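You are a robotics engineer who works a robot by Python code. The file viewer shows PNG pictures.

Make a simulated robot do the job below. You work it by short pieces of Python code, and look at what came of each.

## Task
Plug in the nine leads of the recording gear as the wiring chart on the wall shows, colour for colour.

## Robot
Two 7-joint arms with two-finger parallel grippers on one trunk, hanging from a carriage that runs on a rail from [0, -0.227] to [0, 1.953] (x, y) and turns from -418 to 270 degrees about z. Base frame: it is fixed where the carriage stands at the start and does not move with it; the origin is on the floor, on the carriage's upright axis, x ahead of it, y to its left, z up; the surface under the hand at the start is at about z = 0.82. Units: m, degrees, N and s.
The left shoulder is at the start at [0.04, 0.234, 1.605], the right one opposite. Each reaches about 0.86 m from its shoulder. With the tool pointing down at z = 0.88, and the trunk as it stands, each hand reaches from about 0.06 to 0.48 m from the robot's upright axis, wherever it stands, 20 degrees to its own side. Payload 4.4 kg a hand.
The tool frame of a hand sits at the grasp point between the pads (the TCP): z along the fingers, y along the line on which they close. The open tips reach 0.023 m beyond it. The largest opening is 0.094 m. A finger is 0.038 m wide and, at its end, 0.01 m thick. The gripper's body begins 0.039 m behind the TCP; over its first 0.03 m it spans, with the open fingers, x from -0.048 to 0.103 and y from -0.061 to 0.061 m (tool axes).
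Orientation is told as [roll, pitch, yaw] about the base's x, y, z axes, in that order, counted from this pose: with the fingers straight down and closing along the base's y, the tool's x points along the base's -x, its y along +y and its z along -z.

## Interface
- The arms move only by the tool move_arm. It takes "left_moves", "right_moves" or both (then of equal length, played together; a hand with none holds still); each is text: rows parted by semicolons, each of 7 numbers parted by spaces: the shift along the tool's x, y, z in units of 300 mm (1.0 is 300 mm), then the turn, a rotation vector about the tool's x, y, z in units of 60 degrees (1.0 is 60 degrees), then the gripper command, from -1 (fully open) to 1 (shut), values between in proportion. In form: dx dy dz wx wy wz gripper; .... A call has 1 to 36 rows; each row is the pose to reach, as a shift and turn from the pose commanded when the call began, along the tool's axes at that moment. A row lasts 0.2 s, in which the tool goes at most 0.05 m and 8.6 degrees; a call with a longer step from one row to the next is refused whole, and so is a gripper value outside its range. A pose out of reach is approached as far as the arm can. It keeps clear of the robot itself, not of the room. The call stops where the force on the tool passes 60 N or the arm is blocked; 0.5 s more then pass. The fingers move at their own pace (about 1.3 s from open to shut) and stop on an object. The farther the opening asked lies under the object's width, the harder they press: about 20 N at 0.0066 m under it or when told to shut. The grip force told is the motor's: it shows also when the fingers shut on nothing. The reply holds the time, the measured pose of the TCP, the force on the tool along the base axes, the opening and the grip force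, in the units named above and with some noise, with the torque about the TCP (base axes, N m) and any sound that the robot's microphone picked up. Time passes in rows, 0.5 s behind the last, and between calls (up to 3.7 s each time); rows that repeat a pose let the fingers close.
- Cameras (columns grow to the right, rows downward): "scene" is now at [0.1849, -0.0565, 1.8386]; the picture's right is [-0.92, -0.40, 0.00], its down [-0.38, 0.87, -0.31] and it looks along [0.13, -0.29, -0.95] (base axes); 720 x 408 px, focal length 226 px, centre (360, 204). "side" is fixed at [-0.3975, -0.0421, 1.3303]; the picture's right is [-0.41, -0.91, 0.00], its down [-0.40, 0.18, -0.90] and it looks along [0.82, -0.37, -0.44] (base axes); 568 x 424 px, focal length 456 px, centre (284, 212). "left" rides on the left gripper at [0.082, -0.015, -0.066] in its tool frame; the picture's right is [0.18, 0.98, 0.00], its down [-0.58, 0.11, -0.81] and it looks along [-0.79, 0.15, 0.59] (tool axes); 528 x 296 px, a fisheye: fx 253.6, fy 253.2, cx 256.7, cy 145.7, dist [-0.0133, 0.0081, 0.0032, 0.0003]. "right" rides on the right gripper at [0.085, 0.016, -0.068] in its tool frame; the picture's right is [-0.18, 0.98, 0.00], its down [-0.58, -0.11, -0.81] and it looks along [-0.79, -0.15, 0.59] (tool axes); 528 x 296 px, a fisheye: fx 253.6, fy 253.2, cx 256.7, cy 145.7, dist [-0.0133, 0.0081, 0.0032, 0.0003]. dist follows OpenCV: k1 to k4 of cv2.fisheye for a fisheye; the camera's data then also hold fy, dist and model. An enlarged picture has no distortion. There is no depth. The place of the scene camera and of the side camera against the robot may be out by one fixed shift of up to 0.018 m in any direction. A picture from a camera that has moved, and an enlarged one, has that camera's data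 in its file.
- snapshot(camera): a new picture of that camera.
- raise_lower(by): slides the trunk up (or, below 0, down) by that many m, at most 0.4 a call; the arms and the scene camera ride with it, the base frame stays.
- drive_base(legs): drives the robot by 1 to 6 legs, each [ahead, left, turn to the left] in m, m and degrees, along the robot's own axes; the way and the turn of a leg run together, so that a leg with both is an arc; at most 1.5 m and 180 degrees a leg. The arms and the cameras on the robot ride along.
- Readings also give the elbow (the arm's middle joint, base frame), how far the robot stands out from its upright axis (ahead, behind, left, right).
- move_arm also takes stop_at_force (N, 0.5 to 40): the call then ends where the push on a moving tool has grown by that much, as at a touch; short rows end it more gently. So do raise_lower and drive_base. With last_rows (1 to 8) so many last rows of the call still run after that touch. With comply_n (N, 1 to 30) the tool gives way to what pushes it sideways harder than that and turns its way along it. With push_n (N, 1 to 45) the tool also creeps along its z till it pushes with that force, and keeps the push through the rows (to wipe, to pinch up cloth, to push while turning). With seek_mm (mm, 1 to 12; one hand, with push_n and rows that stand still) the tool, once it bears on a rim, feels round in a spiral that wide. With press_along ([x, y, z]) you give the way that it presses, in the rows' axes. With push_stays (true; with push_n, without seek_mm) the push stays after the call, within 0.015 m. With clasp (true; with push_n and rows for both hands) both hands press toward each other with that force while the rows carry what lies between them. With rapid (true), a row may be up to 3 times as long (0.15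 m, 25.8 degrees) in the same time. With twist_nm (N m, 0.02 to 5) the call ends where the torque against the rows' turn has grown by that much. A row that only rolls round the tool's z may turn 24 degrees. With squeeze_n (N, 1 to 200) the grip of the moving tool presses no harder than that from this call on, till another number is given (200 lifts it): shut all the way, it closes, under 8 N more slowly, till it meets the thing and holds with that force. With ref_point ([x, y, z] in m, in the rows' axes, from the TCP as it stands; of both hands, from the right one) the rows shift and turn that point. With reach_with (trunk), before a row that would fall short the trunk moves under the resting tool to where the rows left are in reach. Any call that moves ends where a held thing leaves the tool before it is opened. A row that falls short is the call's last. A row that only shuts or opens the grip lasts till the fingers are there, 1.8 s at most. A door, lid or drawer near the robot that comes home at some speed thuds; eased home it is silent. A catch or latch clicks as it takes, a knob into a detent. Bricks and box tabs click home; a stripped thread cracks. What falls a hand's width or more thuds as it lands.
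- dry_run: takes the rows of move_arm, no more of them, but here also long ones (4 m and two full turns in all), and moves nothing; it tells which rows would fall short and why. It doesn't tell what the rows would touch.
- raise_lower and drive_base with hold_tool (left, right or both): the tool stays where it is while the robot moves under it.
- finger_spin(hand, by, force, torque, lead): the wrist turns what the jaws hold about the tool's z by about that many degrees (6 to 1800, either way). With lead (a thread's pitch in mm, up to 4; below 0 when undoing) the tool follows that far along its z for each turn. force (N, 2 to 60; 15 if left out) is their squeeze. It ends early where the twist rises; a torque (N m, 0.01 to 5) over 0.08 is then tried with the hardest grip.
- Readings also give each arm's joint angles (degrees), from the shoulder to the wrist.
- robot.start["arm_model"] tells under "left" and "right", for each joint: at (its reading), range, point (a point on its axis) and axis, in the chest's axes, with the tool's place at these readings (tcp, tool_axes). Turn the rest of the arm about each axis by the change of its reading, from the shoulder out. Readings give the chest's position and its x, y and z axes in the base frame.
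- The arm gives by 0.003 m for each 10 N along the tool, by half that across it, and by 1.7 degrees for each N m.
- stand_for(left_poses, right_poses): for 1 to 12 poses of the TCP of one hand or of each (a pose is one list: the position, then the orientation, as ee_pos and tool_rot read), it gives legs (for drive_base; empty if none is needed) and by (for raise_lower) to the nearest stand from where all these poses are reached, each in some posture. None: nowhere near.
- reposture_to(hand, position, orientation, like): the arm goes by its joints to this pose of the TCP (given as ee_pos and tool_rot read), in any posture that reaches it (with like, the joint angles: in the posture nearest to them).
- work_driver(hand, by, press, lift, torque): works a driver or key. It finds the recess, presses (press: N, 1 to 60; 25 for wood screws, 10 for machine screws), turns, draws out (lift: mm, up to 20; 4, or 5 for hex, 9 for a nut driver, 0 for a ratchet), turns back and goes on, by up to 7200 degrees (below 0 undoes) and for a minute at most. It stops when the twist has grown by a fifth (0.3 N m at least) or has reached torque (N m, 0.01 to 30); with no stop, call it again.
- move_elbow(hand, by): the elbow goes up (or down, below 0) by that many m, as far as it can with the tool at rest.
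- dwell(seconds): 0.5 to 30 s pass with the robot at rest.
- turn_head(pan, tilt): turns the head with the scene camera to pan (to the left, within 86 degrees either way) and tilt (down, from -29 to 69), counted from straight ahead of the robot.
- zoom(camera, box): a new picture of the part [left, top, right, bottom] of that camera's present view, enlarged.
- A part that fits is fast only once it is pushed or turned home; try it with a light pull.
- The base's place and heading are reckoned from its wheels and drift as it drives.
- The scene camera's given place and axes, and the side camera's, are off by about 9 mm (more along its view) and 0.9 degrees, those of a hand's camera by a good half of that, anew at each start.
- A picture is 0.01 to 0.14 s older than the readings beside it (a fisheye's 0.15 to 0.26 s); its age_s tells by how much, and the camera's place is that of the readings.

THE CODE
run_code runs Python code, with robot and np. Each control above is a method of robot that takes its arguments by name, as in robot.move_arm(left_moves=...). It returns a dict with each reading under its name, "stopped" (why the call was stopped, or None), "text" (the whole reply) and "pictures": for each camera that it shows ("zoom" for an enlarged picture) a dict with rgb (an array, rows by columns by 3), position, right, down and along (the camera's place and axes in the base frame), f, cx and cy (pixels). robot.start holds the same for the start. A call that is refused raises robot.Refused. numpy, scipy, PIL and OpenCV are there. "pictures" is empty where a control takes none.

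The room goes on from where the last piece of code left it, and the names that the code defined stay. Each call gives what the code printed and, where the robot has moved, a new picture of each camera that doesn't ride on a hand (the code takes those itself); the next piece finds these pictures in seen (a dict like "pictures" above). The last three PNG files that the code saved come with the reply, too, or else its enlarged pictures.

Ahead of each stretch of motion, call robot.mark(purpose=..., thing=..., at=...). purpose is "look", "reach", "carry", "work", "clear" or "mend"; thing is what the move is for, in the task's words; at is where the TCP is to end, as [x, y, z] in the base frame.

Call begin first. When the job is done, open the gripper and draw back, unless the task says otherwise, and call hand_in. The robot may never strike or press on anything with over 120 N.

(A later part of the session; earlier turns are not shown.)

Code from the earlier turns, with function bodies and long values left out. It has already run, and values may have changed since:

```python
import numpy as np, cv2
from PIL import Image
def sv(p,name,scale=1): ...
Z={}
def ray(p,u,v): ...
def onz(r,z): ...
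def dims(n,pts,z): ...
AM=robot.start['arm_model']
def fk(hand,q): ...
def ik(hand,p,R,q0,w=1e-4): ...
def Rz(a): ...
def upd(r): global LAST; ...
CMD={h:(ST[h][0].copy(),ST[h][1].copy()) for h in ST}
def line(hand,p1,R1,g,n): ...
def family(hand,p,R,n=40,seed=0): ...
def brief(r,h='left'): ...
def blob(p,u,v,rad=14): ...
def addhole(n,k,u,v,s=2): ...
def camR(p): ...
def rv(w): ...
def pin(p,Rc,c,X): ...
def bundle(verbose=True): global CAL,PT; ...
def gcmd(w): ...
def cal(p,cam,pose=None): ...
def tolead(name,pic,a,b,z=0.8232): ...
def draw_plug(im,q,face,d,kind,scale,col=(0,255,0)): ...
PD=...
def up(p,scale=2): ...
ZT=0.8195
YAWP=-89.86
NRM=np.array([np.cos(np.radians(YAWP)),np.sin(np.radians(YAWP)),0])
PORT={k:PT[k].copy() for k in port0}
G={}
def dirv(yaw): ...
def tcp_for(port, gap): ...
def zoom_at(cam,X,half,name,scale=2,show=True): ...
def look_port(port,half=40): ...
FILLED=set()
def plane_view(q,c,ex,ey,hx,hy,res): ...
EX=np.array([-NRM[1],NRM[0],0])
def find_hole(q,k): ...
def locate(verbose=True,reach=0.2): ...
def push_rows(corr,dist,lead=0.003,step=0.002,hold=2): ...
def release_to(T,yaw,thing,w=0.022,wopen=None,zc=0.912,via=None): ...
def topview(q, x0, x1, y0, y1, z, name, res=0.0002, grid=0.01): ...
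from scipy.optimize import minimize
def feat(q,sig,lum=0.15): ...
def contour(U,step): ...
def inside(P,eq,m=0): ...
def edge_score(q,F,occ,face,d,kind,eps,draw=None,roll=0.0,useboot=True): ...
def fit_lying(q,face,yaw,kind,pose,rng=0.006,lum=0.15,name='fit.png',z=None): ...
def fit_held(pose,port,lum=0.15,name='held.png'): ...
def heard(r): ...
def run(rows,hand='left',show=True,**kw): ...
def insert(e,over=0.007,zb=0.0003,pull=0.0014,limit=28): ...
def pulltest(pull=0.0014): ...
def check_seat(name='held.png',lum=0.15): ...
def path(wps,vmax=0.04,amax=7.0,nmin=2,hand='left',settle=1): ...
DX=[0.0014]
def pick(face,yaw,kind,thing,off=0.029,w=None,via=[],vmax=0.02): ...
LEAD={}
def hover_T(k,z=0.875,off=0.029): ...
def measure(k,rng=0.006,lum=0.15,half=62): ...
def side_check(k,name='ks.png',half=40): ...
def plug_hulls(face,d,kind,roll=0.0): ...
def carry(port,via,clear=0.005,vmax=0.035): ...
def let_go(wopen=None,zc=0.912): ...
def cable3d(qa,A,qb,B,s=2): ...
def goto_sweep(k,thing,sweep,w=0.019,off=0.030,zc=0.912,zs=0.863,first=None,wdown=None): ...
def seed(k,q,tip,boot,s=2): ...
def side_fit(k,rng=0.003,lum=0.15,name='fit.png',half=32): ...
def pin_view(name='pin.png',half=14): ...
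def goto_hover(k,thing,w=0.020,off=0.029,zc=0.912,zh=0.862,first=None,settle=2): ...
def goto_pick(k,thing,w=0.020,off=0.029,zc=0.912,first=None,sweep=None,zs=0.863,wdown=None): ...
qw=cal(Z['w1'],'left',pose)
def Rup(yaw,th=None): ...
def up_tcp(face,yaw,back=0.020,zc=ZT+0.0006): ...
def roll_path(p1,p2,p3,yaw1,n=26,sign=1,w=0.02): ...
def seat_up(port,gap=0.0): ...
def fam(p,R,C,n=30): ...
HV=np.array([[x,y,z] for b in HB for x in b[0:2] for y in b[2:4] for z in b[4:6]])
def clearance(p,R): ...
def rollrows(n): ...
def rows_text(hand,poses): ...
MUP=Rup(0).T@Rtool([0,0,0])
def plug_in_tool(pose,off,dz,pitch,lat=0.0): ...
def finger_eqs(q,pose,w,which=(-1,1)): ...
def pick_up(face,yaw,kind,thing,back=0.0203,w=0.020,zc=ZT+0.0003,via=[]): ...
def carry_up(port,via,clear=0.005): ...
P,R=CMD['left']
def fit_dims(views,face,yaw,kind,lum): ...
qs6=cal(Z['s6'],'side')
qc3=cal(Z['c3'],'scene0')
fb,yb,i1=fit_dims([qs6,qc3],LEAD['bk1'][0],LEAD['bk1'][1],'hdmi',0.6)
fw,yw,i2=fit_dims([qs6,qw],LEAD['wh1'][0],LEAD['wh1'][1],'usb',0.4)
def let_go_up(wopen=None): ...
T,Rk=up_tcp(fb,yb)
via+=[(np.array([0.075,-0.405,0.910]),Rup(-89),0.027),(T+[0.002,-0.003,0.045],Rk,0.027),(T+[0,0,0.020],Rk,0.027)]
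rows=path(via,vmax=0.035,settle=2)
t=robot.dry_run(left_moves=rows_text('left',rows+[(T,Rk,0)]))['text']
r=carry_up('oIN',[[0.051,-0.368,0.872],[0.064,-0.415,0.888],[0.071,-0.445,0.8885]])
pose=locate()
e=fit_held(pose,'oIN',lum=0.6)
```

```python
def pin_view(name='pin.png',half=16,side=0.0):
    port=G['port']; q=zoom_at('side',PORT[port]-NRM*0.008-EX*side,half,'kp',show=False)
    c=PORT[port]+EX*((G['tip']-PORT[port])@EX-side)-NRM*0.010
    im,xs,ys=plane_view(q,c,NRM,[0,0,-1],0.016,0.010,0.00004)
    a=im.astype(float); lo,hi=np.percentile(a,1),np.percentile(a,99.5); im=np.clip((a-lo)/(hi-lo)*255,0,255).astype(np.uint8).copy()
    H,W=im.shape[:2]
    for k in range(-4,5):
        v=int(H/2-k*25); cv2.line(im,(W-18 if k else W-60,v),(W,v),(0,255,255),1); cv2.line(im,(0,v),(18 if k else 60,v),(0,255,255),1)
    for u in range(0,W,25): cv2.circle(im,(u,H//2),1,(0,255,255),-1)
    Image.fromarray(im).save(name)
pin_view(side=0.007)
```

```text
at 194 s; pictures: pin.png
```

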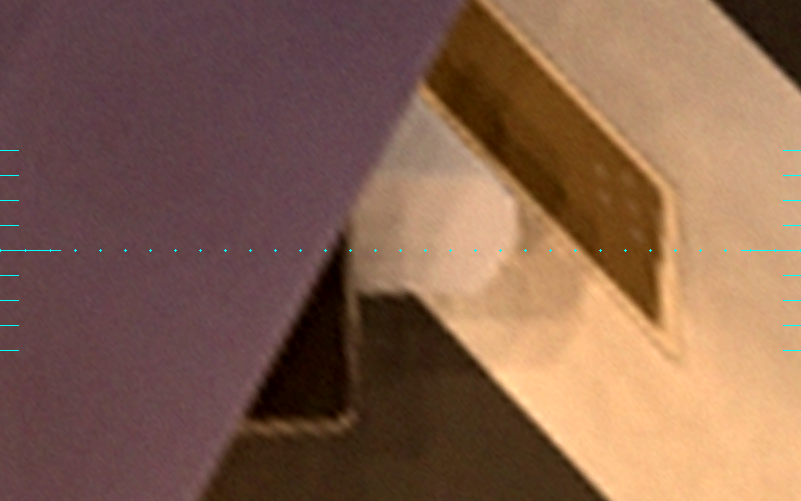

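```python
e[2]=0.00065
r=insert(e,over=0.008,pull=0.0015,zb=0.0)
q=zoom_at('left',PORT['oIN']+[0,0.012,0],45,'kh2')
q=zoom_at('side',PORT['oIN']+[0,0.012,0],30,'ks')
```

```text
t 196.3 stop None pos [0.0723, -0.47, 0.8867] cmd [ 0.0716 -0.4794  0.8873] [-0.2, 61.1, 89.7] F [2.9, 13.9, 5.9] M [0.12, -0.04, 0.02] w 0.019 20.0 elb [ 0.37 -0.31  1.1 ]
  >> ['heard: snap']
t 197.4 stop None pos [0.0723, -0.4698, 0.8864] cmd [ 0.0716 -0.4699  0.8873] [-0.2, 61.5, 89.9] F [1.3, -0.9, -0.4] M [0.06, -0.05, 0.0] w 0.019 19.9 elb [ 0.37 -0.31  1.1 ]
at 197 s; pictures: scene, side, kh2.png, ks.png
```

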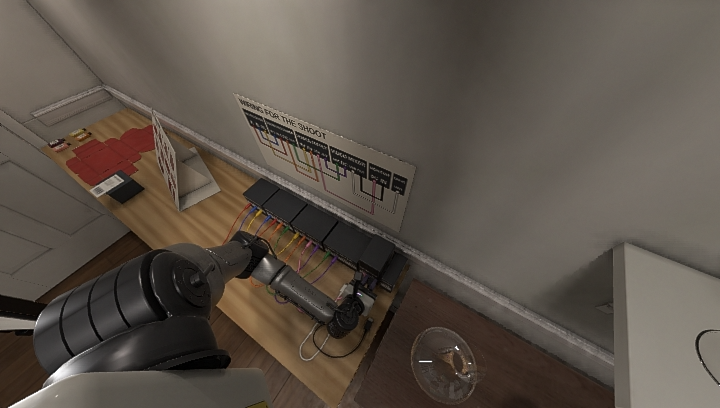

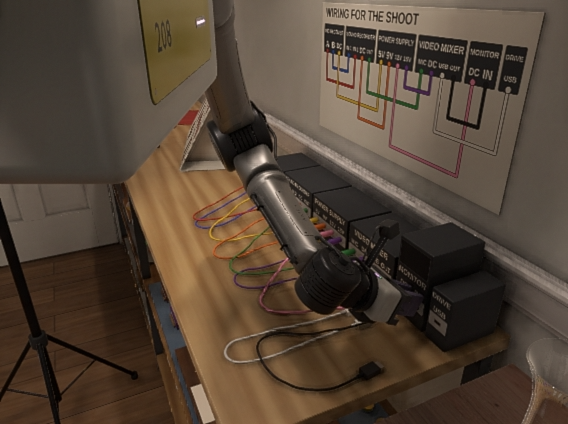

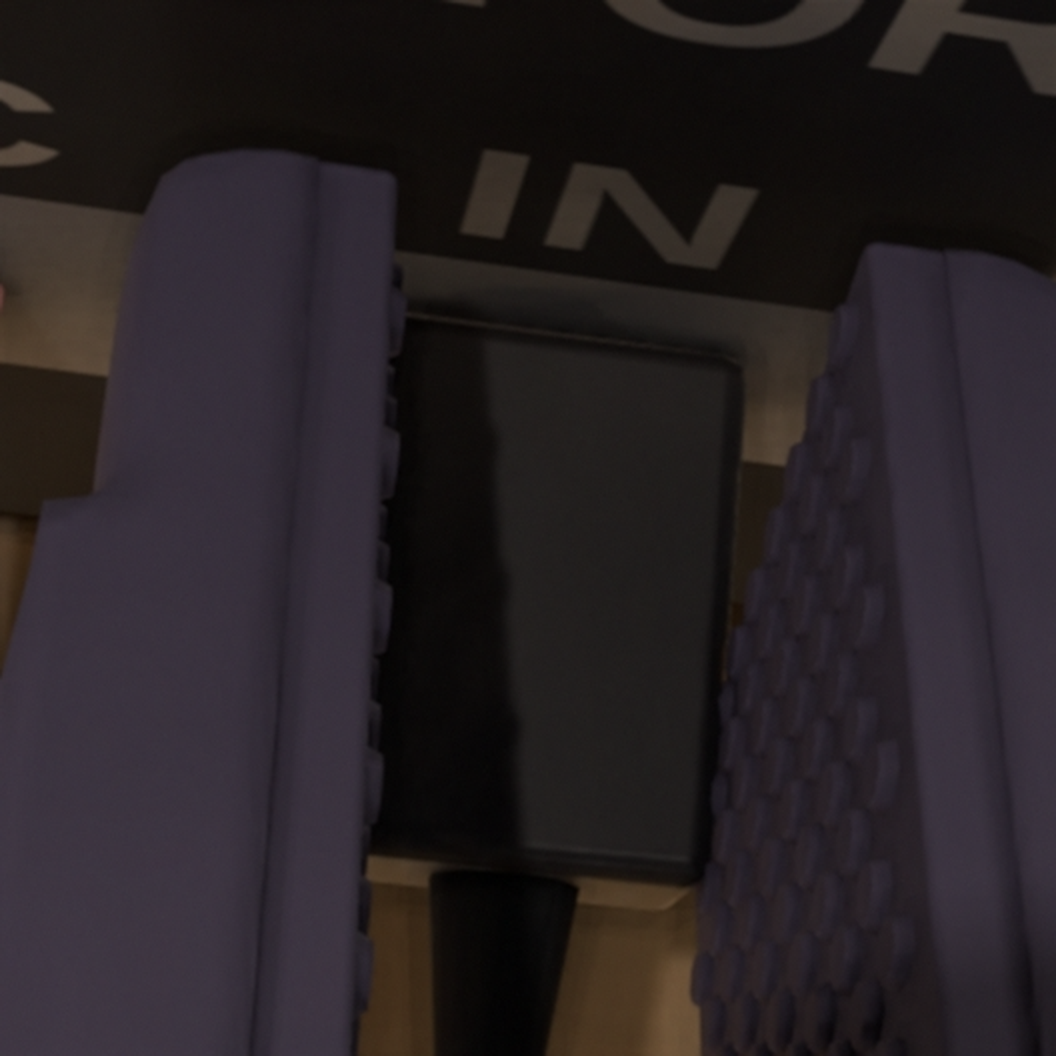

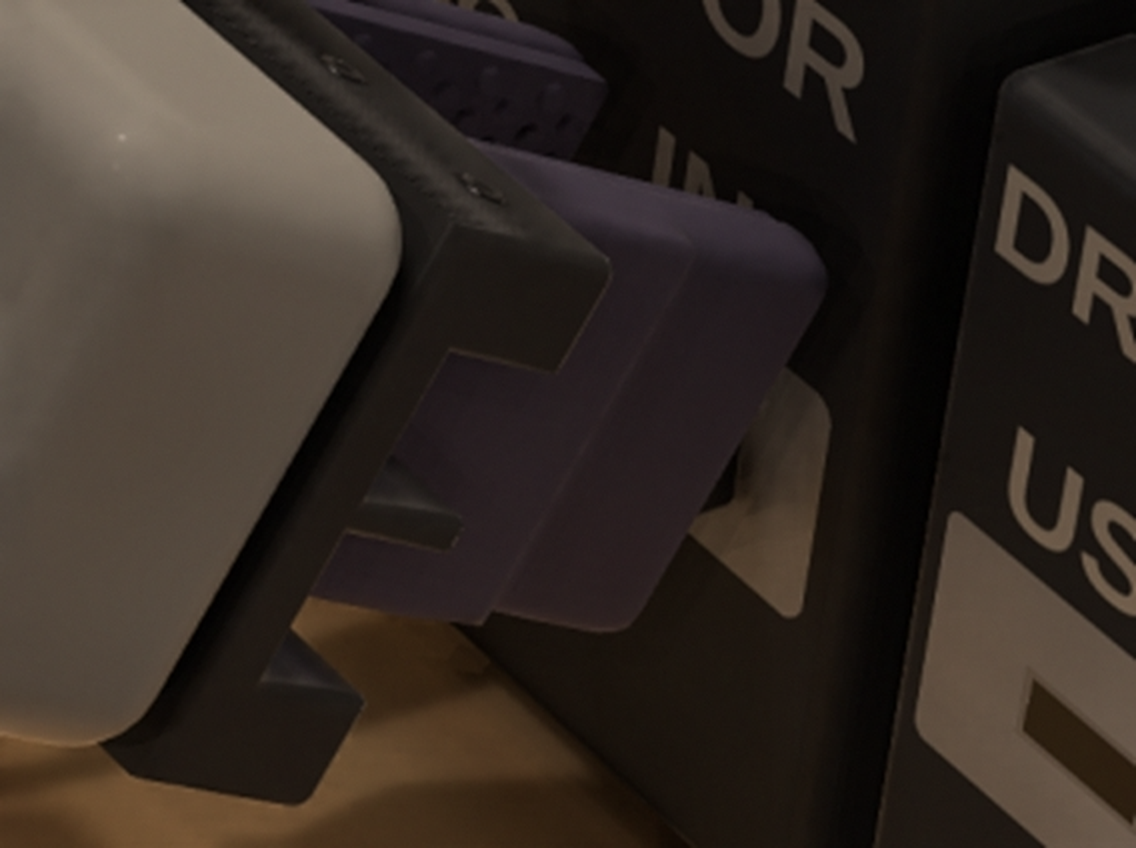

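```python
P,R=CMD['left']; T=P-NRM*0.0018
robot.mark(purpose='work',thing='black lead, first plug: light pull',at=[float(x) for x in T])
r=run([(P+(T-P)*s,R,1.0) for s in(0.6,1,1,1)])
q=zoom_at('side',np.array([0.10,-0.42,0.85]),75,'s1')
q2=zoom_at('scene',np.array([0.10,-0.40,0.83]),50,'s2')
```

```text
t 198.3 stop None pos [0.0723, -0.4697, 0.8864] cmd [ 0.0716 -0.4681  0.8873] [-0.2, 61.7, 90.0] F [0.6, -3.6, -1.8] M [-0.01, 0.01, -0.03] w 0.019 20.1 elb [ 0.37 -0.31  1.1 ]
at 198 s; pictures: scene, side, s1.png, s2.png
```

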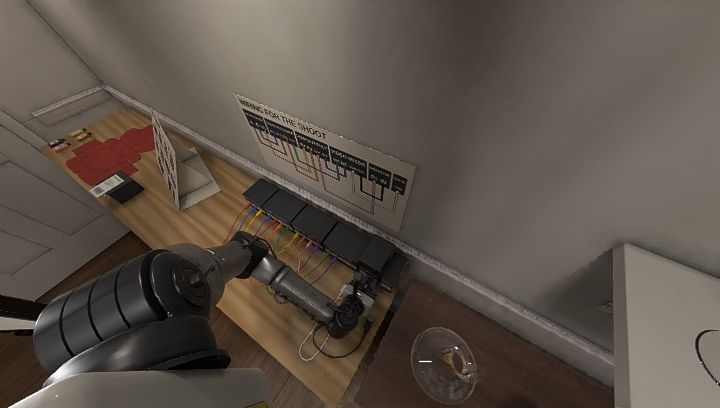

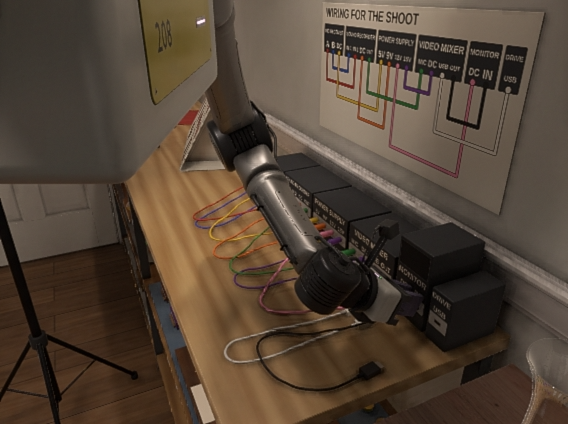

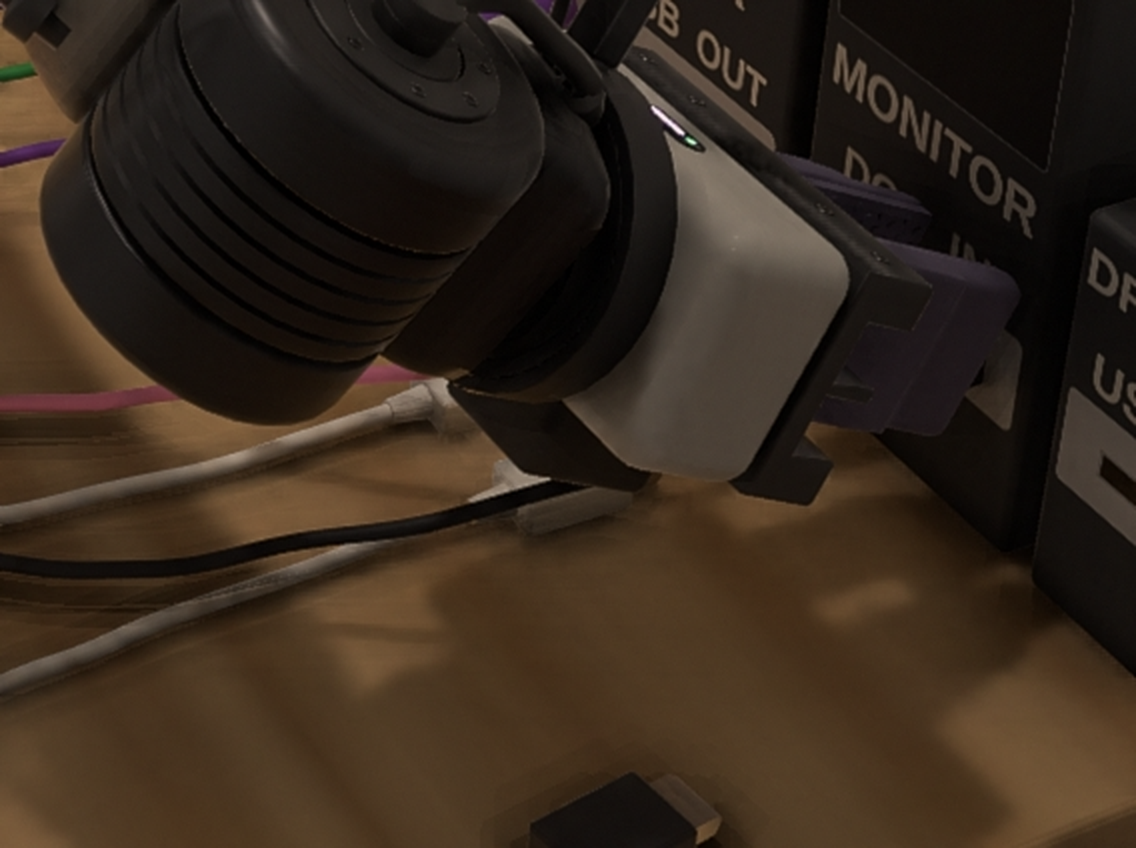

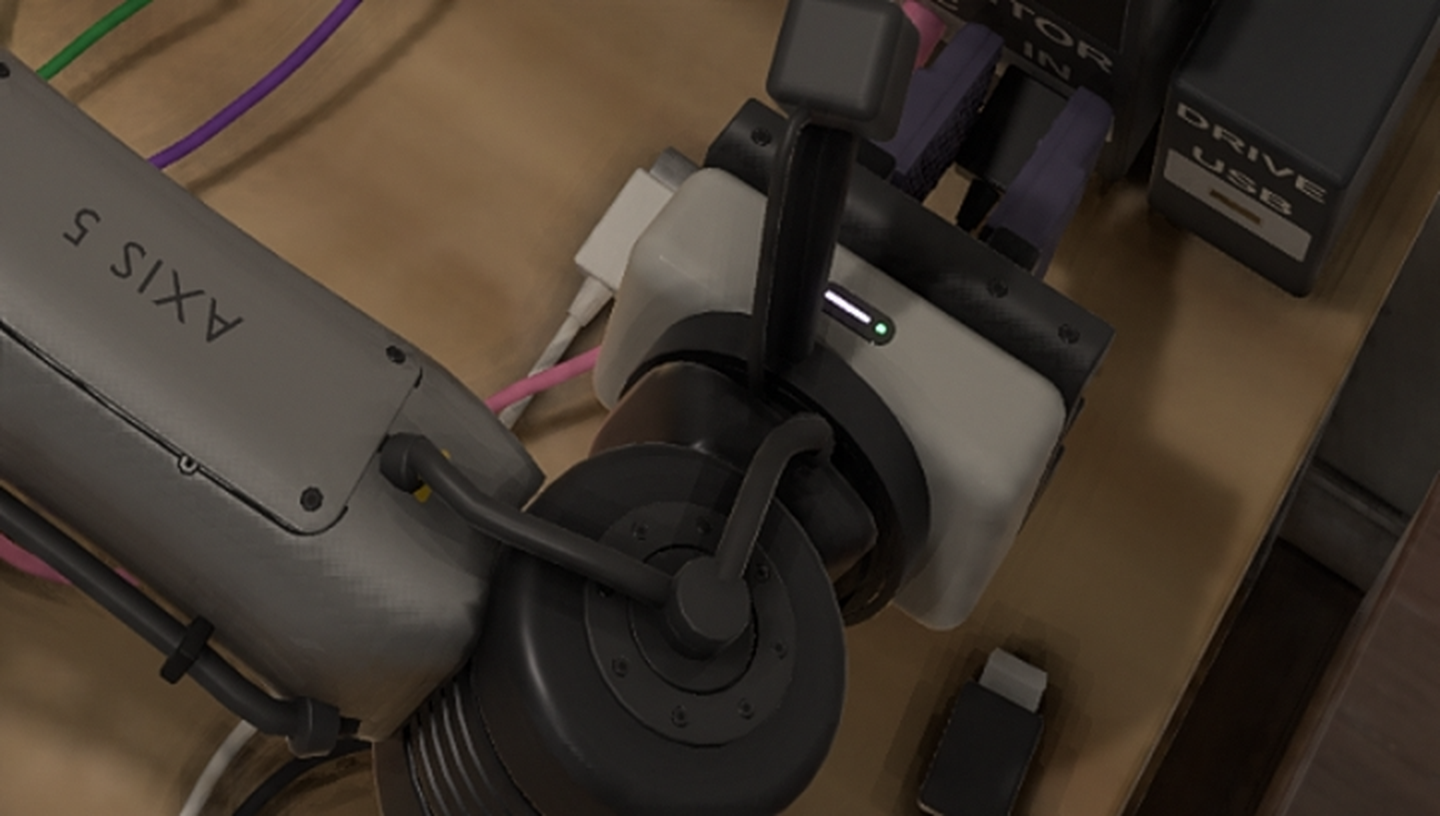

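```python
print(HV.round(3).tolist())
print([k for k in r.keys()])
print(r['left_joints'] if 'left_joints' in r else r['text'])
h=robot.snapshot(camera='left')['pictures']['left']; sv(h,'h.png',2)
```

```text
[[-0.019, -0.024, -0.04], [-0.019, -0.024, 0.023], [-0.019, 0.024, -0.04], [-0.019, 0.024, 0.023], [0.019, -0.024, -0.04], [0.019, -0.024, 0.023], [0.019, 0.024, -0.04], [0.019, 0.024, 0.023], [-0.027, -0.052, -0.088], [-0.027, -0.052, -0.039], [-0.027, 0.052, -0.088], [-0.027, 0.052, -0.039], [0.027, -0.052, -0.088], [0.027, -0.052, -0.039], [0.027, 0.052, -0.088], [0.027, 0.052, -0.039], [-0.048, -0.02, -0.087], [-0.048, -0.02, -0.049], [-0.048, 0.02, -0.087], [-0.048, 0.02, -0.049], [-0.026, -0.02, -0.087], [-0.026, -0.02, -0.049], [-0.026, 0.02, -0.087], [-0.026, 0.02, -0.049], [0.065, -0.035, -0.095], [0.065, -0.035, -0.05], [0.065, 0.005, -0.095], [0.065, 0.005, -0.05], [0.11, -0.035, -0.095], [0.11, -0.035, -0.05], [0.11, 0.005, -0.095], [0.11, 0.005, -0.05], [-0.045, -0.05, -0.2], [-0.045, -0.05, -0.088], [-0.045, 0.05, -0.2], [-0.045, 0.05, -0.088], [0.045, -0.05, -0.2], [0.045, -0.05, -0.088], [0.045, 0.05, -0.2], [0.045, 0.05, -0.088]]
['stopped', 'text', 'time_s', 'left_ee_pos', 'left_tool_rot', 'left_wrist_force', 'left_mean force', 'left_moment', 'left_grip_width', 'left_finger_force', 'left_joint angles', 'left_elbow', 'right_ee_pos', 'right_tool_rot', 'right_wrist_force', 'right_mean force', 'right_moment', 'right_grip_width', 'right_finger_force', 'right_joint angles', 'right_elbow', "left joints allow a turn about the tool's z of", 'trunk travel left (down, up)', 'robot x, y, heading', 'stands out', 'chest position', 'chest axes', 'head pan, tilt', 'pictures']
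time_s: 198.3
left_ee_pos: [0.0723, -0.4697, 0.8864]
left_tool_rot: [-0.2, 61.7, 90.0]
left_wrist_force: [0.6, -3.6, -1.8]
left_mean force: [0.55, -3.84, -1.42]
left_moment: [-0.01, 0.01, -0.03]
left_grip_width: 0.019
left_finger_force: 20.1
left_joint angles: [3.4, 38.4, -64.7, 104.6, -43.7, -80.1, -74.1]
left_elbow: [0.3683, -0.3067, 1.0953]
right_ee_pos: [-0.3846, -0.1701, 1.0074]
right_tool_rot: [-6.2, -10.8, -110.2]
right_wrist_force: [-0.6, 0.5, -0.3]
right_mean force: [-0.6, -0.33, -0.02]
right_moment: [0.01, 0.0, 0.02]
right_grip_width: 0.0941
right_finger_force: 0.1
right_joint angles: [-21.1, 22.4, -3.2, 137.0, 12.3, -102.7, 12.2]
right_elbow: [-0.313, 0.1637, 1.0708]
left joints allow a turn about the tool's z of: [150.0, -290.0]
trunk travel left (down, up): [-0.542, 0.228]
robot x, y, heading: [-0.0038, -0.0514, -115.6]
stands out: [0.381, 0.13, 0.524, 0.445]
chest position: [0.0003, -0.0509, 1.406]
chest axes: [[-0.4342, -0.9008, 0.0004], [0.9008, -0.4342, 0.0003], [-0.0001, 0.0005, 1.0]]
head pan, tilt: [58.1, 54.9]
at 198 s; pictures: h.png
```

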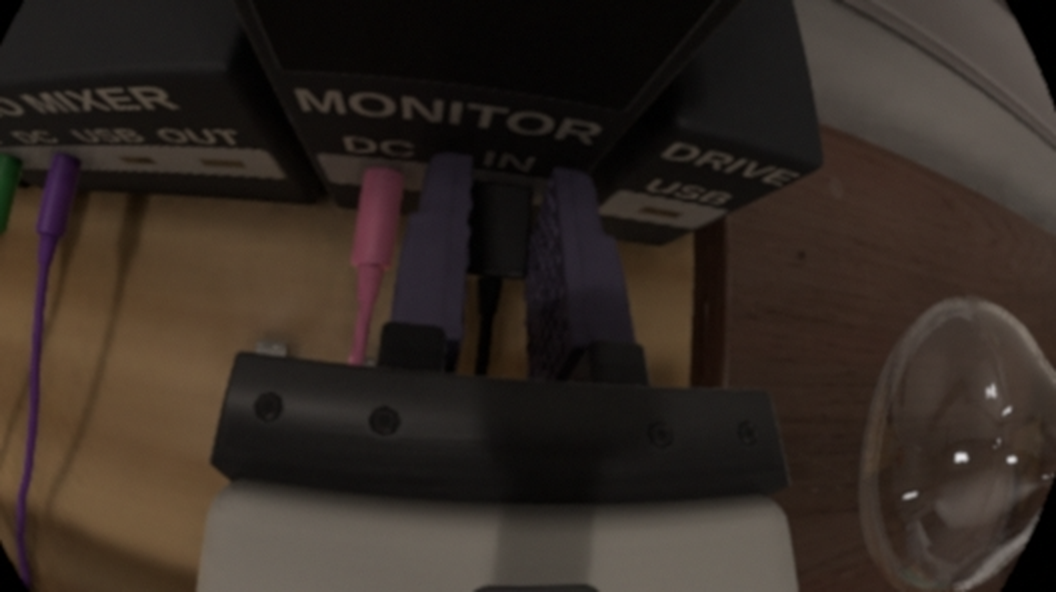

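```python
q0=np.array(r['left_joint angles']); print(AM['left']['range'])
for th in(62,56,52,48):
    TH=th
    for nm,face,yaw,zc in[('wh2',[0.107,-0.441,0.8244],-91,ZT+0.0007),('dUSB',PORT['dUSB'],YAWP,0.861),('wh1',[0.145,-0.442,0.8244],-92.4,ZT+0.0007),('vUSB',PORT['vUSB'],YAWP,0.861),('bk2',[0.013,-0.386,0.8249],-95,ZT+0.0007)]:
        T,R=up_tcp(face,yaw,0.0203,zc); qq,e=ik('left',T,R,q0)
        print(th,nm,np.round(T,3),np.round(qq),round(e,4),clearance(T,R))
TH=62
```

```text
[[-66.0, 170.0], [-23.0, 147.0], [-147.0, 147.0], [2.0, 144.0], [-164.0, 164.0], [-115.0, 115.0], [-172.0, 172.0]]
62 wh2 [ 0.108 -0.409  0.848] [170. -23. -59.  17. -38.  40.   2.] 0.2855 [0.063 0.063 0.221 0.039]
62 dUSB [ 0.018 -0.472  0.889] [170. -23. -49.  25. -52.  34.  12.] 0.3484 [0.001 0.007 0.159 0.13 ]
62 wh1 [ 0.146 -0.41   0.848] [170. -23. -72.  16. -23.  39.  -4.] 0.2884 [0.061 0.063 0.219 0.   ]
62 vUSB [ 0.193 -0.471  0.889] [170. -23. -87.  18.  -9.  32.  -6.] 0.3524 [0.001 0.038 0.159 0.   ]
62 bk2 [ 0.016 -0.354  0.848] [170. -23. -29.  20. -65.  47.   8.] 0.2621 [0.116 0.117 0.274 0.125]
56 wh2 [ 0.108 -0.412  0.849] [170. -23. -58.  17. -39.  43.   2.] 0.2982 [0.06  0.06  0.218 0.039]
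56 dUSB [ 0.018 -0.475  0.89 ] [170. -23. -48.  24. -52.  36.  11.] 0.3602 [0.    0.007 0.156 0.131]
56 wh1 [ 0.146 -0.413  0.849] [170. -23. -71.  16. -24.  42.  -3.] 0.301 [0.058 0.06  0.216 0.   ]
56 vUSB [ 0.193 -0.474  0.89 ] [170. -23. -86.  18. -11.  35.  -6.] 0.3641 [0.    0.038 0.156 0.   ]
56 bk2 [ 0.016 -0.357  0.849] [ 170.  -23.  -28.   20.  114.  -50. -172.] 0.2752 [0.113 0.114 0.271 0.125]
52 wh2 [ 0.107 -0.414  0.849] [ 170.  -23.  -54.   18.  133.  -45. -172.] 0.3071 [0.057 0.057 0.215 0.04 ]
52 dUSB [ 0.018 -0.477  0.89 ] [170. -23. -48.  24. -51.  38.  11.] 0.3681 [0.    0.007 0.153 0.131]
52 wh1 [ 0.146 -0.415  0.849] [170. -23. -70.  15. -26.  44.  -3.] 0.3094 [0.056 0.058 0.214 0.   ]
52 vUSB [ 0.193 -0.476  0.89 ] [170. -23. -86.  18. -12.  36.  -5.] 0.372 [0.    0.038 0.154 0.   ]
52 bk2 [ 0.015 -0.359  0.849] [ 170.  -23.  -28.   20.  114.  -52. -172.] 0.284 [0.111 0.111 0.269 0.126]
48 wh2 [ 0.107 -0.416  0.85 ] [ 170.  -23.  -54.   18.  133.  -47. -172.] 0.3157 [0.055 0.049 0.207 0.04 ]
48 dUSB [ 0.018 -0.479  0.891] [ 170.  -23.  -48.   24.  129.  -40. -169.] 0.3761 [0.    0.007 0.145 0.132]
48 wh1 [ 0.146 -0.417  0.85 ] [ 170.  -23.  -60.   17.  137.  -46. -172.] 0.3192 [0.054 0.049 0.205 0.   ]
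48 vUSB [ 0.193 -0.478  0.891] [170. -23. -85.  18. -13.  38.  -5.] 0.3799 [0.    0.036 0.145 0.   ]
48 bk2 [ 0.015 -0.361  0.85 ] [ 170.  -23.  -27.   20.  114.  -54. -172.] 0.2929 [0.109 0.101 0.259 0.127]
at 198 s; pictures: none, as the robot has not moved
```

```python
print(cable3d(q2,[(598,356),(545,380),(492,404)],q,[(410,372),(360,378),(150,398),(0,403)]).round(4))
print('black on table guess',[onz(ray(q,u/2,v/2),z).round(3) for u,v,z in[(570,487,0.85),(470,513,0.84),(370,533,0.832),(250,555,0.826),(120,568,0.823),(0,562,0.823)]])
print('wh2 cable',[onz(ray(q,u/2,v/2),0.8215).round(3) for u,v in[(380,548),(250,590),(120,635),(0,685)]])
print('wh1 cable',[onz(ray(q,u/2,v/2),0.8215).round(3) for u,v in[(385,412),(280,450),(120,487),(0,515)]])
print('wh1 from scene', onz(ray(q2,680/2,158/2),0.8265), onz(ray(q2,578/2,318/2),0.8244))
cp=np.array(r['chest position']); ca=np.array(r['chest axes']).T
for th in(62,60):
    TH=th
    for nm,face,yaw,zc in[('wh2',[0.107,-0.441,0.8244],-91,ZT+0.0007),('dUSB',PORT['dUSB'],YAWP,0.861),('wh1',[0.145,-0.442,0.8244],-92.4,ZT+0.0007),('vUSB',PORT['vUSB'],YAWP,0.861),('bk2',[0.013,-0.386,0.8249],-95,ZT+0.0007)]:
        T,R=up_tcp(face,yaw,0.0213,zc); qq,e=ik('left',ca.T@(T-cp),ca.T@R,q0)
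        print(th,nm,np.round(T,3),np.round(qq),round(e,4),clearance(T,R))
TH=62
print(MUP, {k:PORT[k] for k in('vUSB','vOUT','dUSB','vDC','oDC','oIN','12V')})
```

```text
[[ 0.1278 -0.3899  0.8533  0.0001]
 [ 0.1361 -0.3794  0.849   0.    ]
 [ 0.1444 -0.3689  0.8447  0.    ]]
black on table guess [array([ 0.081, -0.409,  0.85 ]), array([ 0.093, -0.391,  0.84 ]), array([ 0.105, -0.373,  0.832]), array([ 0.115, -0.349,  0.826]), array([ 0.127, -0.323,  0.823]), array([ 0.14 , -0.3  ,  0.823])]
wh2 cable [array([ 0.11 , -0.379,  0.822]), array([ 0.11 , -0.346,  0.822]), array([ 0.109, -0.314,  0.822]), array([ 0.107, -0.284,  0.822])]
wh1 cable [array([ 0.15 , -0.405,  0.822]), array([ 0.148, -0.376,  0.822]), array([ 0.153, -0.336,  0.822]), array([ 0.156, -0.307,  0.822])]
wh1 from scene [ 0.1424 -0.4434  0.8265] [ 0.1424 -0.3987  0.8244]
62 wh2 [ 0.108 -0.408  0.848] [ -3.  39. -69. 101. -52. -80. -65.] 0.0 [0.064 0.064 0.222 0.039]
62 dUSB [ 0.018 -0.471  0.889] [  7.  31. -65. 101. -44. -82. -78.] 0.0 [0.002 0.007 0.16  0.13 ]
62 wh1 [ 0.146 -0.409  0.848] [ -5.  44. -69. 102. -53. -78. -61.] 0.0 [0.062 0.064 0.22  0.   ]
62 vUSB [ 0.193 -0.47   0.889] [ -4.  54. -64. 108. -46. -75. -61.] 0.0 [0.002 0.038 0.16  0.   ]
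62 bk2 [ 0.016 -0.353  0.848] [ -1.  27. -73.  97. -56. -84. -72.] 0.0 [0.117 0.118 0.275 0.124]
60 wh2 [ 0.108 -0.409  0.848] [ -3.  39. -68. 102. -50. -79. -66.] 0.0 [0.063 0.063 0.221 0.039]
60 dUSB [ 0.018 -0.472  0.889] [  7.  32. -65. 102. -41. -82. -79.] 0.0 [0.001 0.007 0.159 0.13 ]
60 wh1 [ 0.146 -0.41   0.848] [ -5.  45. -68. 103. -51. -77. -63.] 0.0 [0.061 0.063 0.219 0.   ]
60 vUSB [ 0.193 -0.471  0.889] [ -3.  55. -64. 109. -43. -74. -62.] 0.0 [0.001 0.038 0.159 0.   ]
60 bk2 [ 0.016 -0.354  0.848] [ -1.  27. -73.  99. -54. -84. -73.] 0.0 [0.116 0.117 0.274 0.125]
[[-0.4695  0.     -0.8829]
 [ 0.     -1.      0.    ]
 [-0.8829  0.      0.4695]] {'vUSB': array([ 0.1933, -0.503 ,  0.865 ]), 'vOUT': array([ 0.1592, -0.5031,  0.865 ]), 'dUSB': array([ 0.0184, -0.5034,  0.8651]), 'vDC': array([ 0.2274, -0.5029,  0.8651]), 'oDC': array([ 0.1059, -0.5032,  0.865 ]), 'oIN': array([ 0.0717, -0.5033,  0.8651]), '12V': array([ 0.3487, -0.5025,  0.8651])}
at 198 s; pictures: none, as the robot has not moved
```

```python
TH=62
PD['usb']=(0.0277,(0.0084,0.0049),0.0085,(0.006,0.0022)); PD['hdmi']=(0.0277,(0.0098,0.0054),0.0085,(0.007,0.0022))
f,yaw,kind=LEAD['wh1']; T,R=up_tcp(f,yaw,0.0203,ZT+0.0008); T[0]-=DX[0]; H=T+[0,0,0.019]
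via=let_go_up()
w=0.025
via+=[(np.array([0.112,-0.432,0.915]),Rup(-91),w),(np.array([H[0]+0.006,H[1]-0.003,0.897]),R,w),(H+[0.008,0,0.008],R,w),(H,R,w)]
rows=path(via,vmax=0.035,settle=3)
print(len(rows),robot.dry_run(left_moves=rows_text('left',rows))['text'][:300])
robot.mark(purpose='reach',thing='white lead, first plug',at=[float(x) for x in T])
r=run(rows)
measure('wh1',rng=0.006,lum=0.4)
h=robot.snapshot(camera='left')['pictures']['left']; sv(h,'h.png',2)
q=zoom_at('side',np.array([0.11,-0.43,0.85]),60,'s1')
```

```text
12 every row is in reach
t 201.7 stop None pos [0.147, -0.4092, 0.8666] cmd [ 0.1465 -0.4105  0.8669] [0.0, 61.6, 87.6] F [0.3, 0.0, -0.5] M [0.02, -0.01, 0.01] w 0.025 0.0 elb [ 0.42 -0.28  1.12]
holes [('dUSB', [-0.8, 1.7, 13.6, 5.9])]
hand delta mm [-0.16 -0.55  0.73] deg [-0.05  0.07  0.04] res 0.1
lying fit: face [ 0.1448 -0.4419  0.8244] yaw -92.0 shift [-0.4  0.3  0.4] score 0.57
at 202 s; pictures: scene, side, fit.png, h.png, s1.png
```

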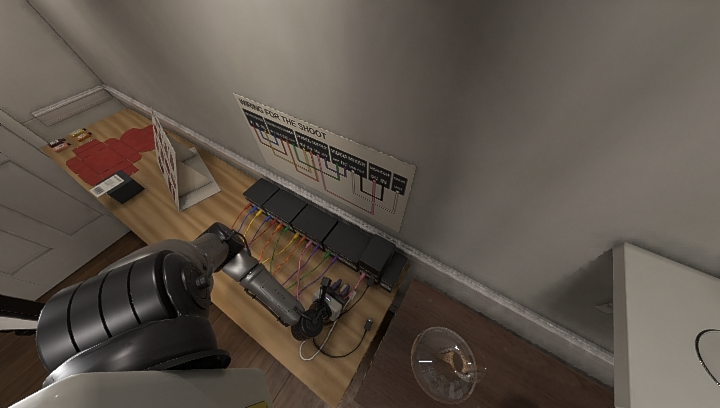

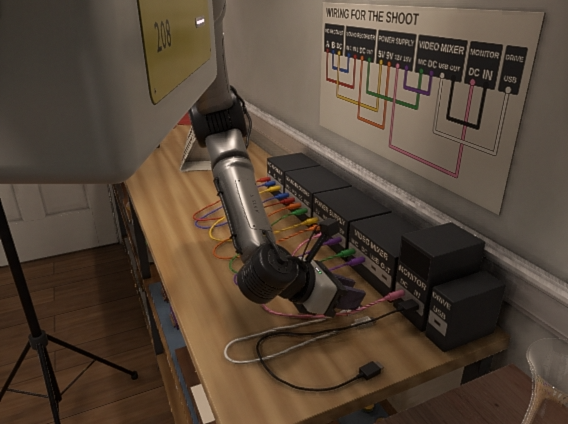

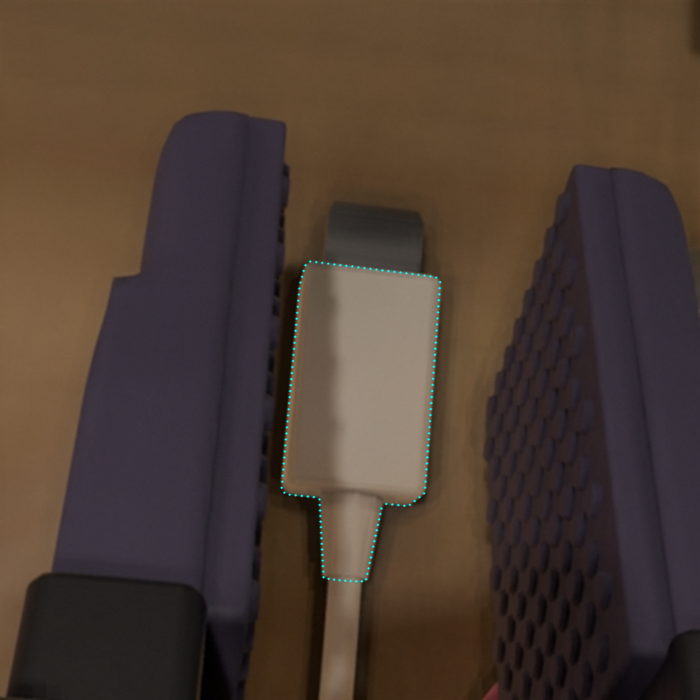

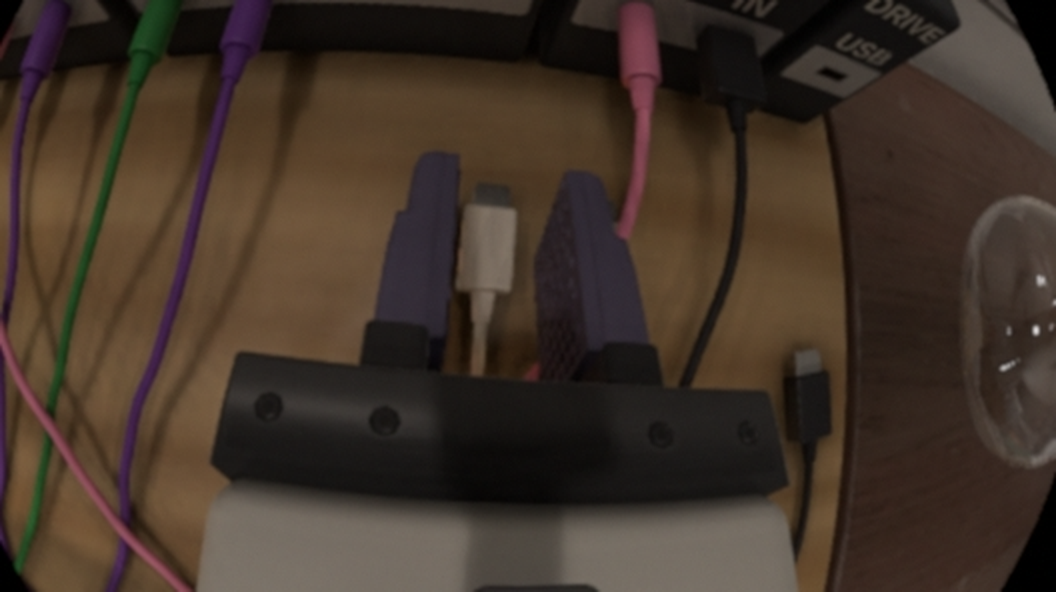

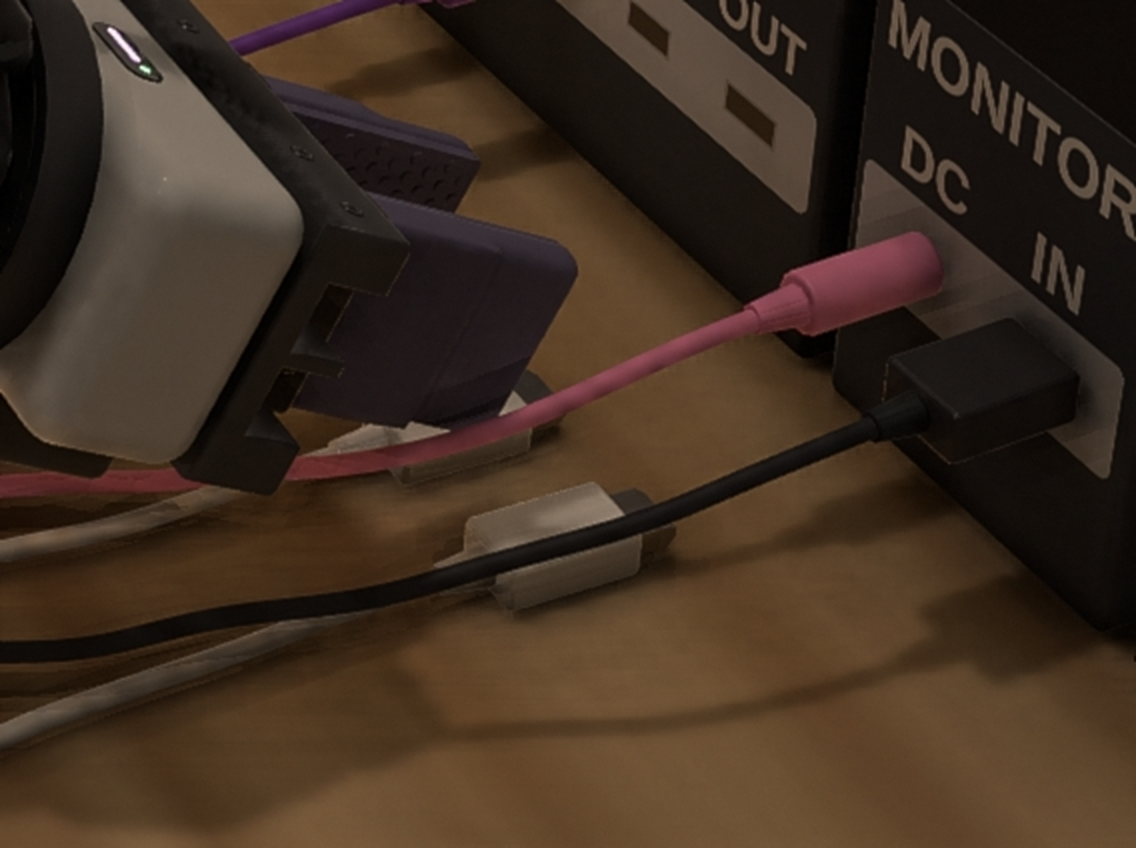

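```python
f,yaw,kind=LEAD['wh1']
r=pick_up(f,yaw,kind,'white lead, first plug',w=0.024,zc=ZT+0.0009)
print(G)
zoom_at('left',f-dirv(yaw)*0.012,62,'hv')
q=zoom_at('side',np.array([0.12,-0.42,0.84]),50,'s1')
```

```text
t 203.6 stop None pos [0.1459, -0.4098, 0.849] cmd [ 0.1458 -0.4102  0.848 ] [0.2, 61.7, 88.2] F [-0.9, 0.3, 1.7] M [0.02, -0.01, -0.02] w 0.0162 19.8 elb [ 0.42 -0.28  1.12]
{'kind': 'usb', 'off': np.float64(0.03168783494282338), 'dz': np.float64(0.02354966311768414), 'thing': 'white lead, first plug', 'w': 0.0162, 'dx': -0.0001, 'M': array([[-0.4695,  0.    , -0.8829],
       [ 0.    , -1.    ,  0.    ],
       [-0.8829,  0.    ,  0.4695]]), 'yaw': np.float64(-91.98532606727812)}
at 204 s; pictures: scene, side, hv.png, s1.png
```

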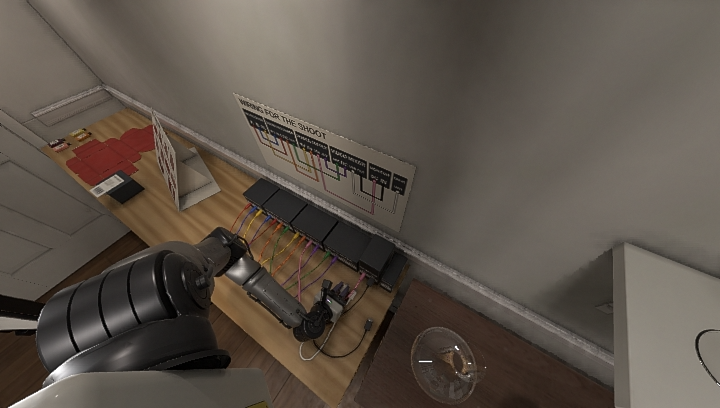

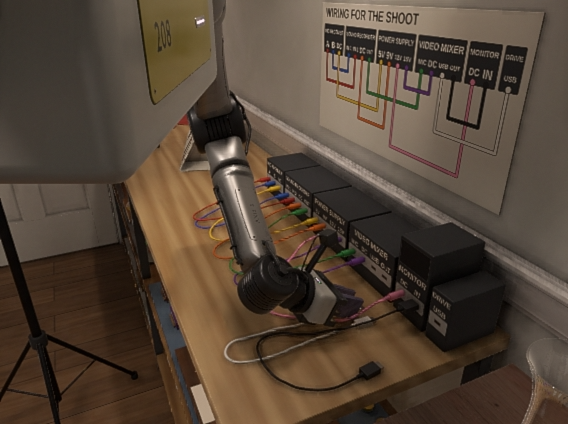

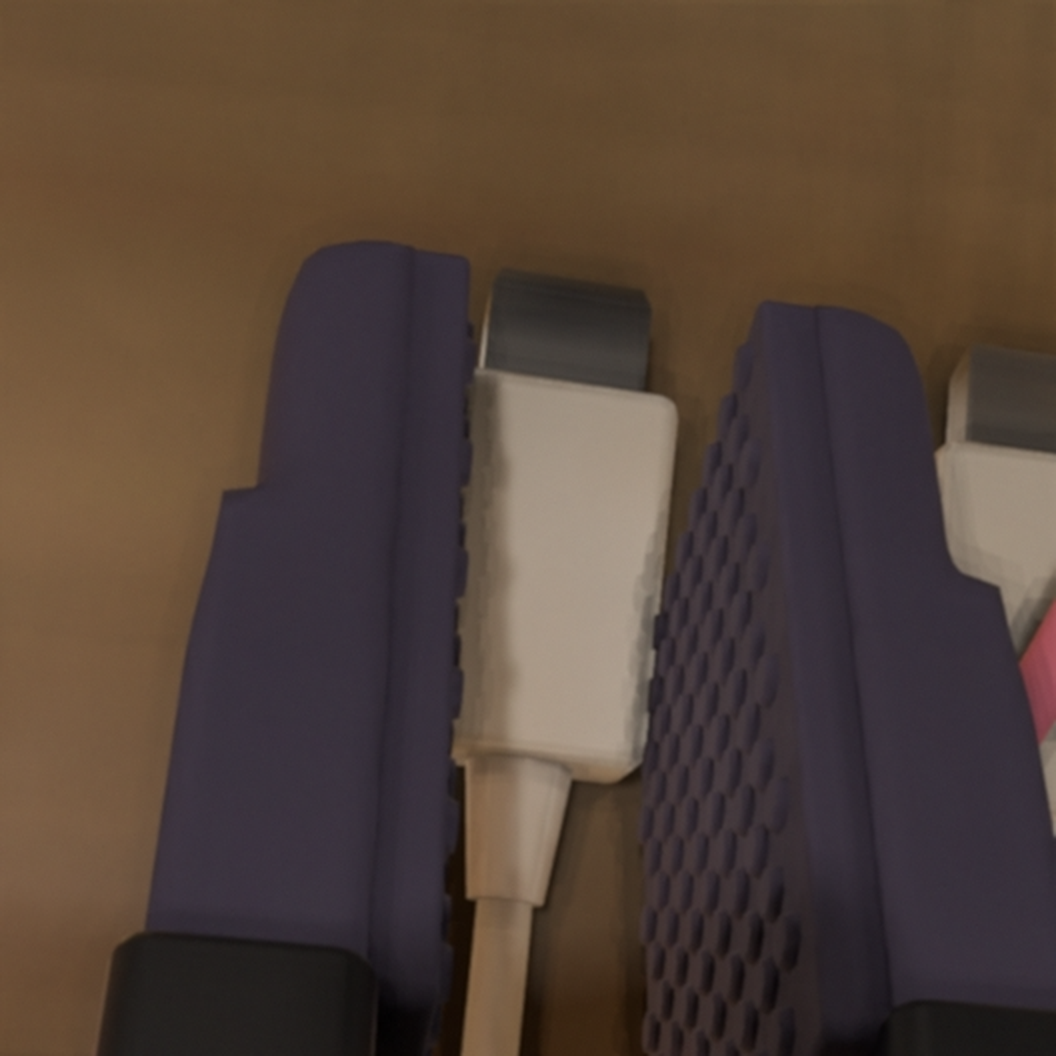

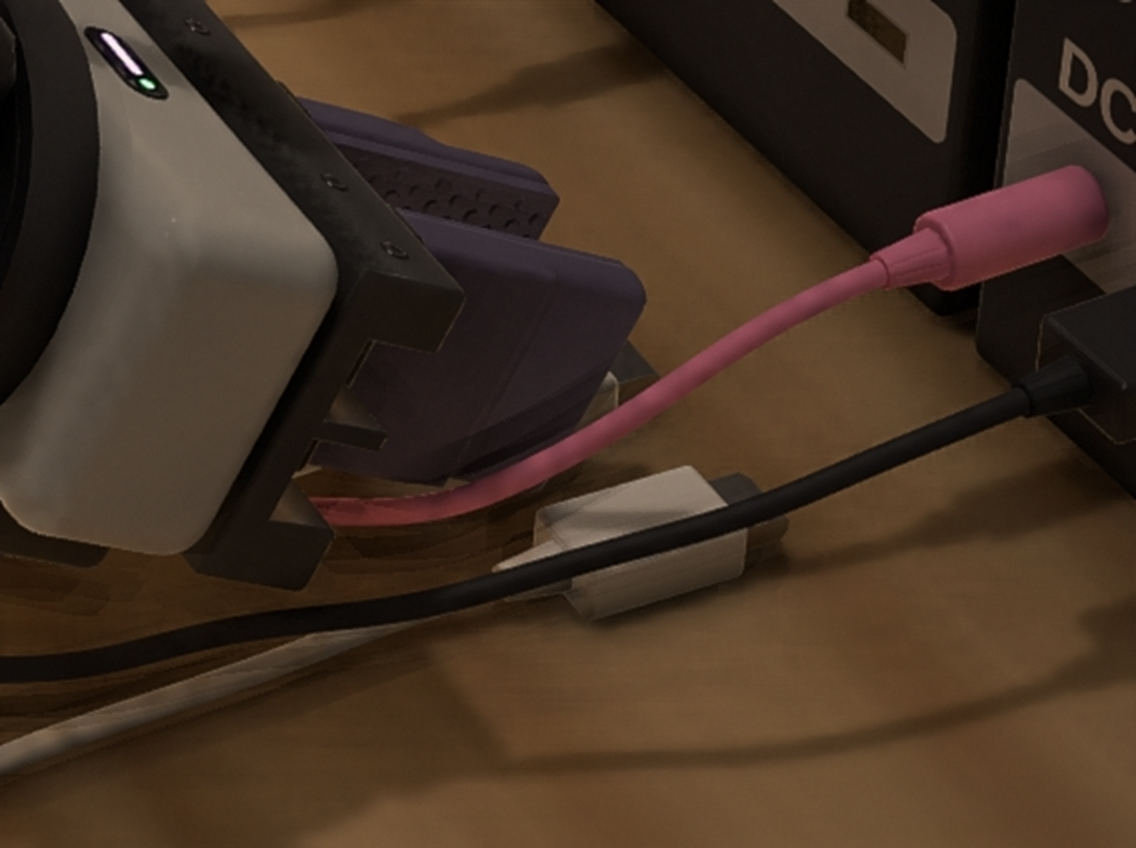

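```python
r=carry_up('vUSB',[(0.148,-0.412,0.868),(0.175,-0.432,0.8875)])
pose=locate()
e=fit_held(pose,'vUSB',lum=0.4)
pin_view(side=0.006)
zoom_at('left',PORT['vUSB']-NRM*0.012,40,'hv')
```

```text
t 205.5 stop None pos [0.1932, -0.4567, 0.8884] cmd [ 0.1931 -0.4578  0.8886] [-0.5, 62.0, 89.5] F [-0.7, -1.0, -0.4] M [-0.03, -0.02, 0.01] w 0.0162 19.6 elb [ 0.45 -0.31  1.16]
holes [('vUSB', [-0.1, 1.0, 13.3, 5.7]), ('vOUT', [-0.7, 2.0, 15.5, 5.9]), ('dUSB', [-1.4, 1.6, 13.9, 6.3])]
hand delta mm [ 0.12 -0.51  0.24] deg [-0.02  0.1  -0.01] res 2.0
held: off 31.3 dz 22.9 pitch 3.6 score 0.99 | tip-port mm: x -0.02 gap 4.85 z 1.44
at 206 s; pictures: scene, side, held.png, pin.png, hv.png
```

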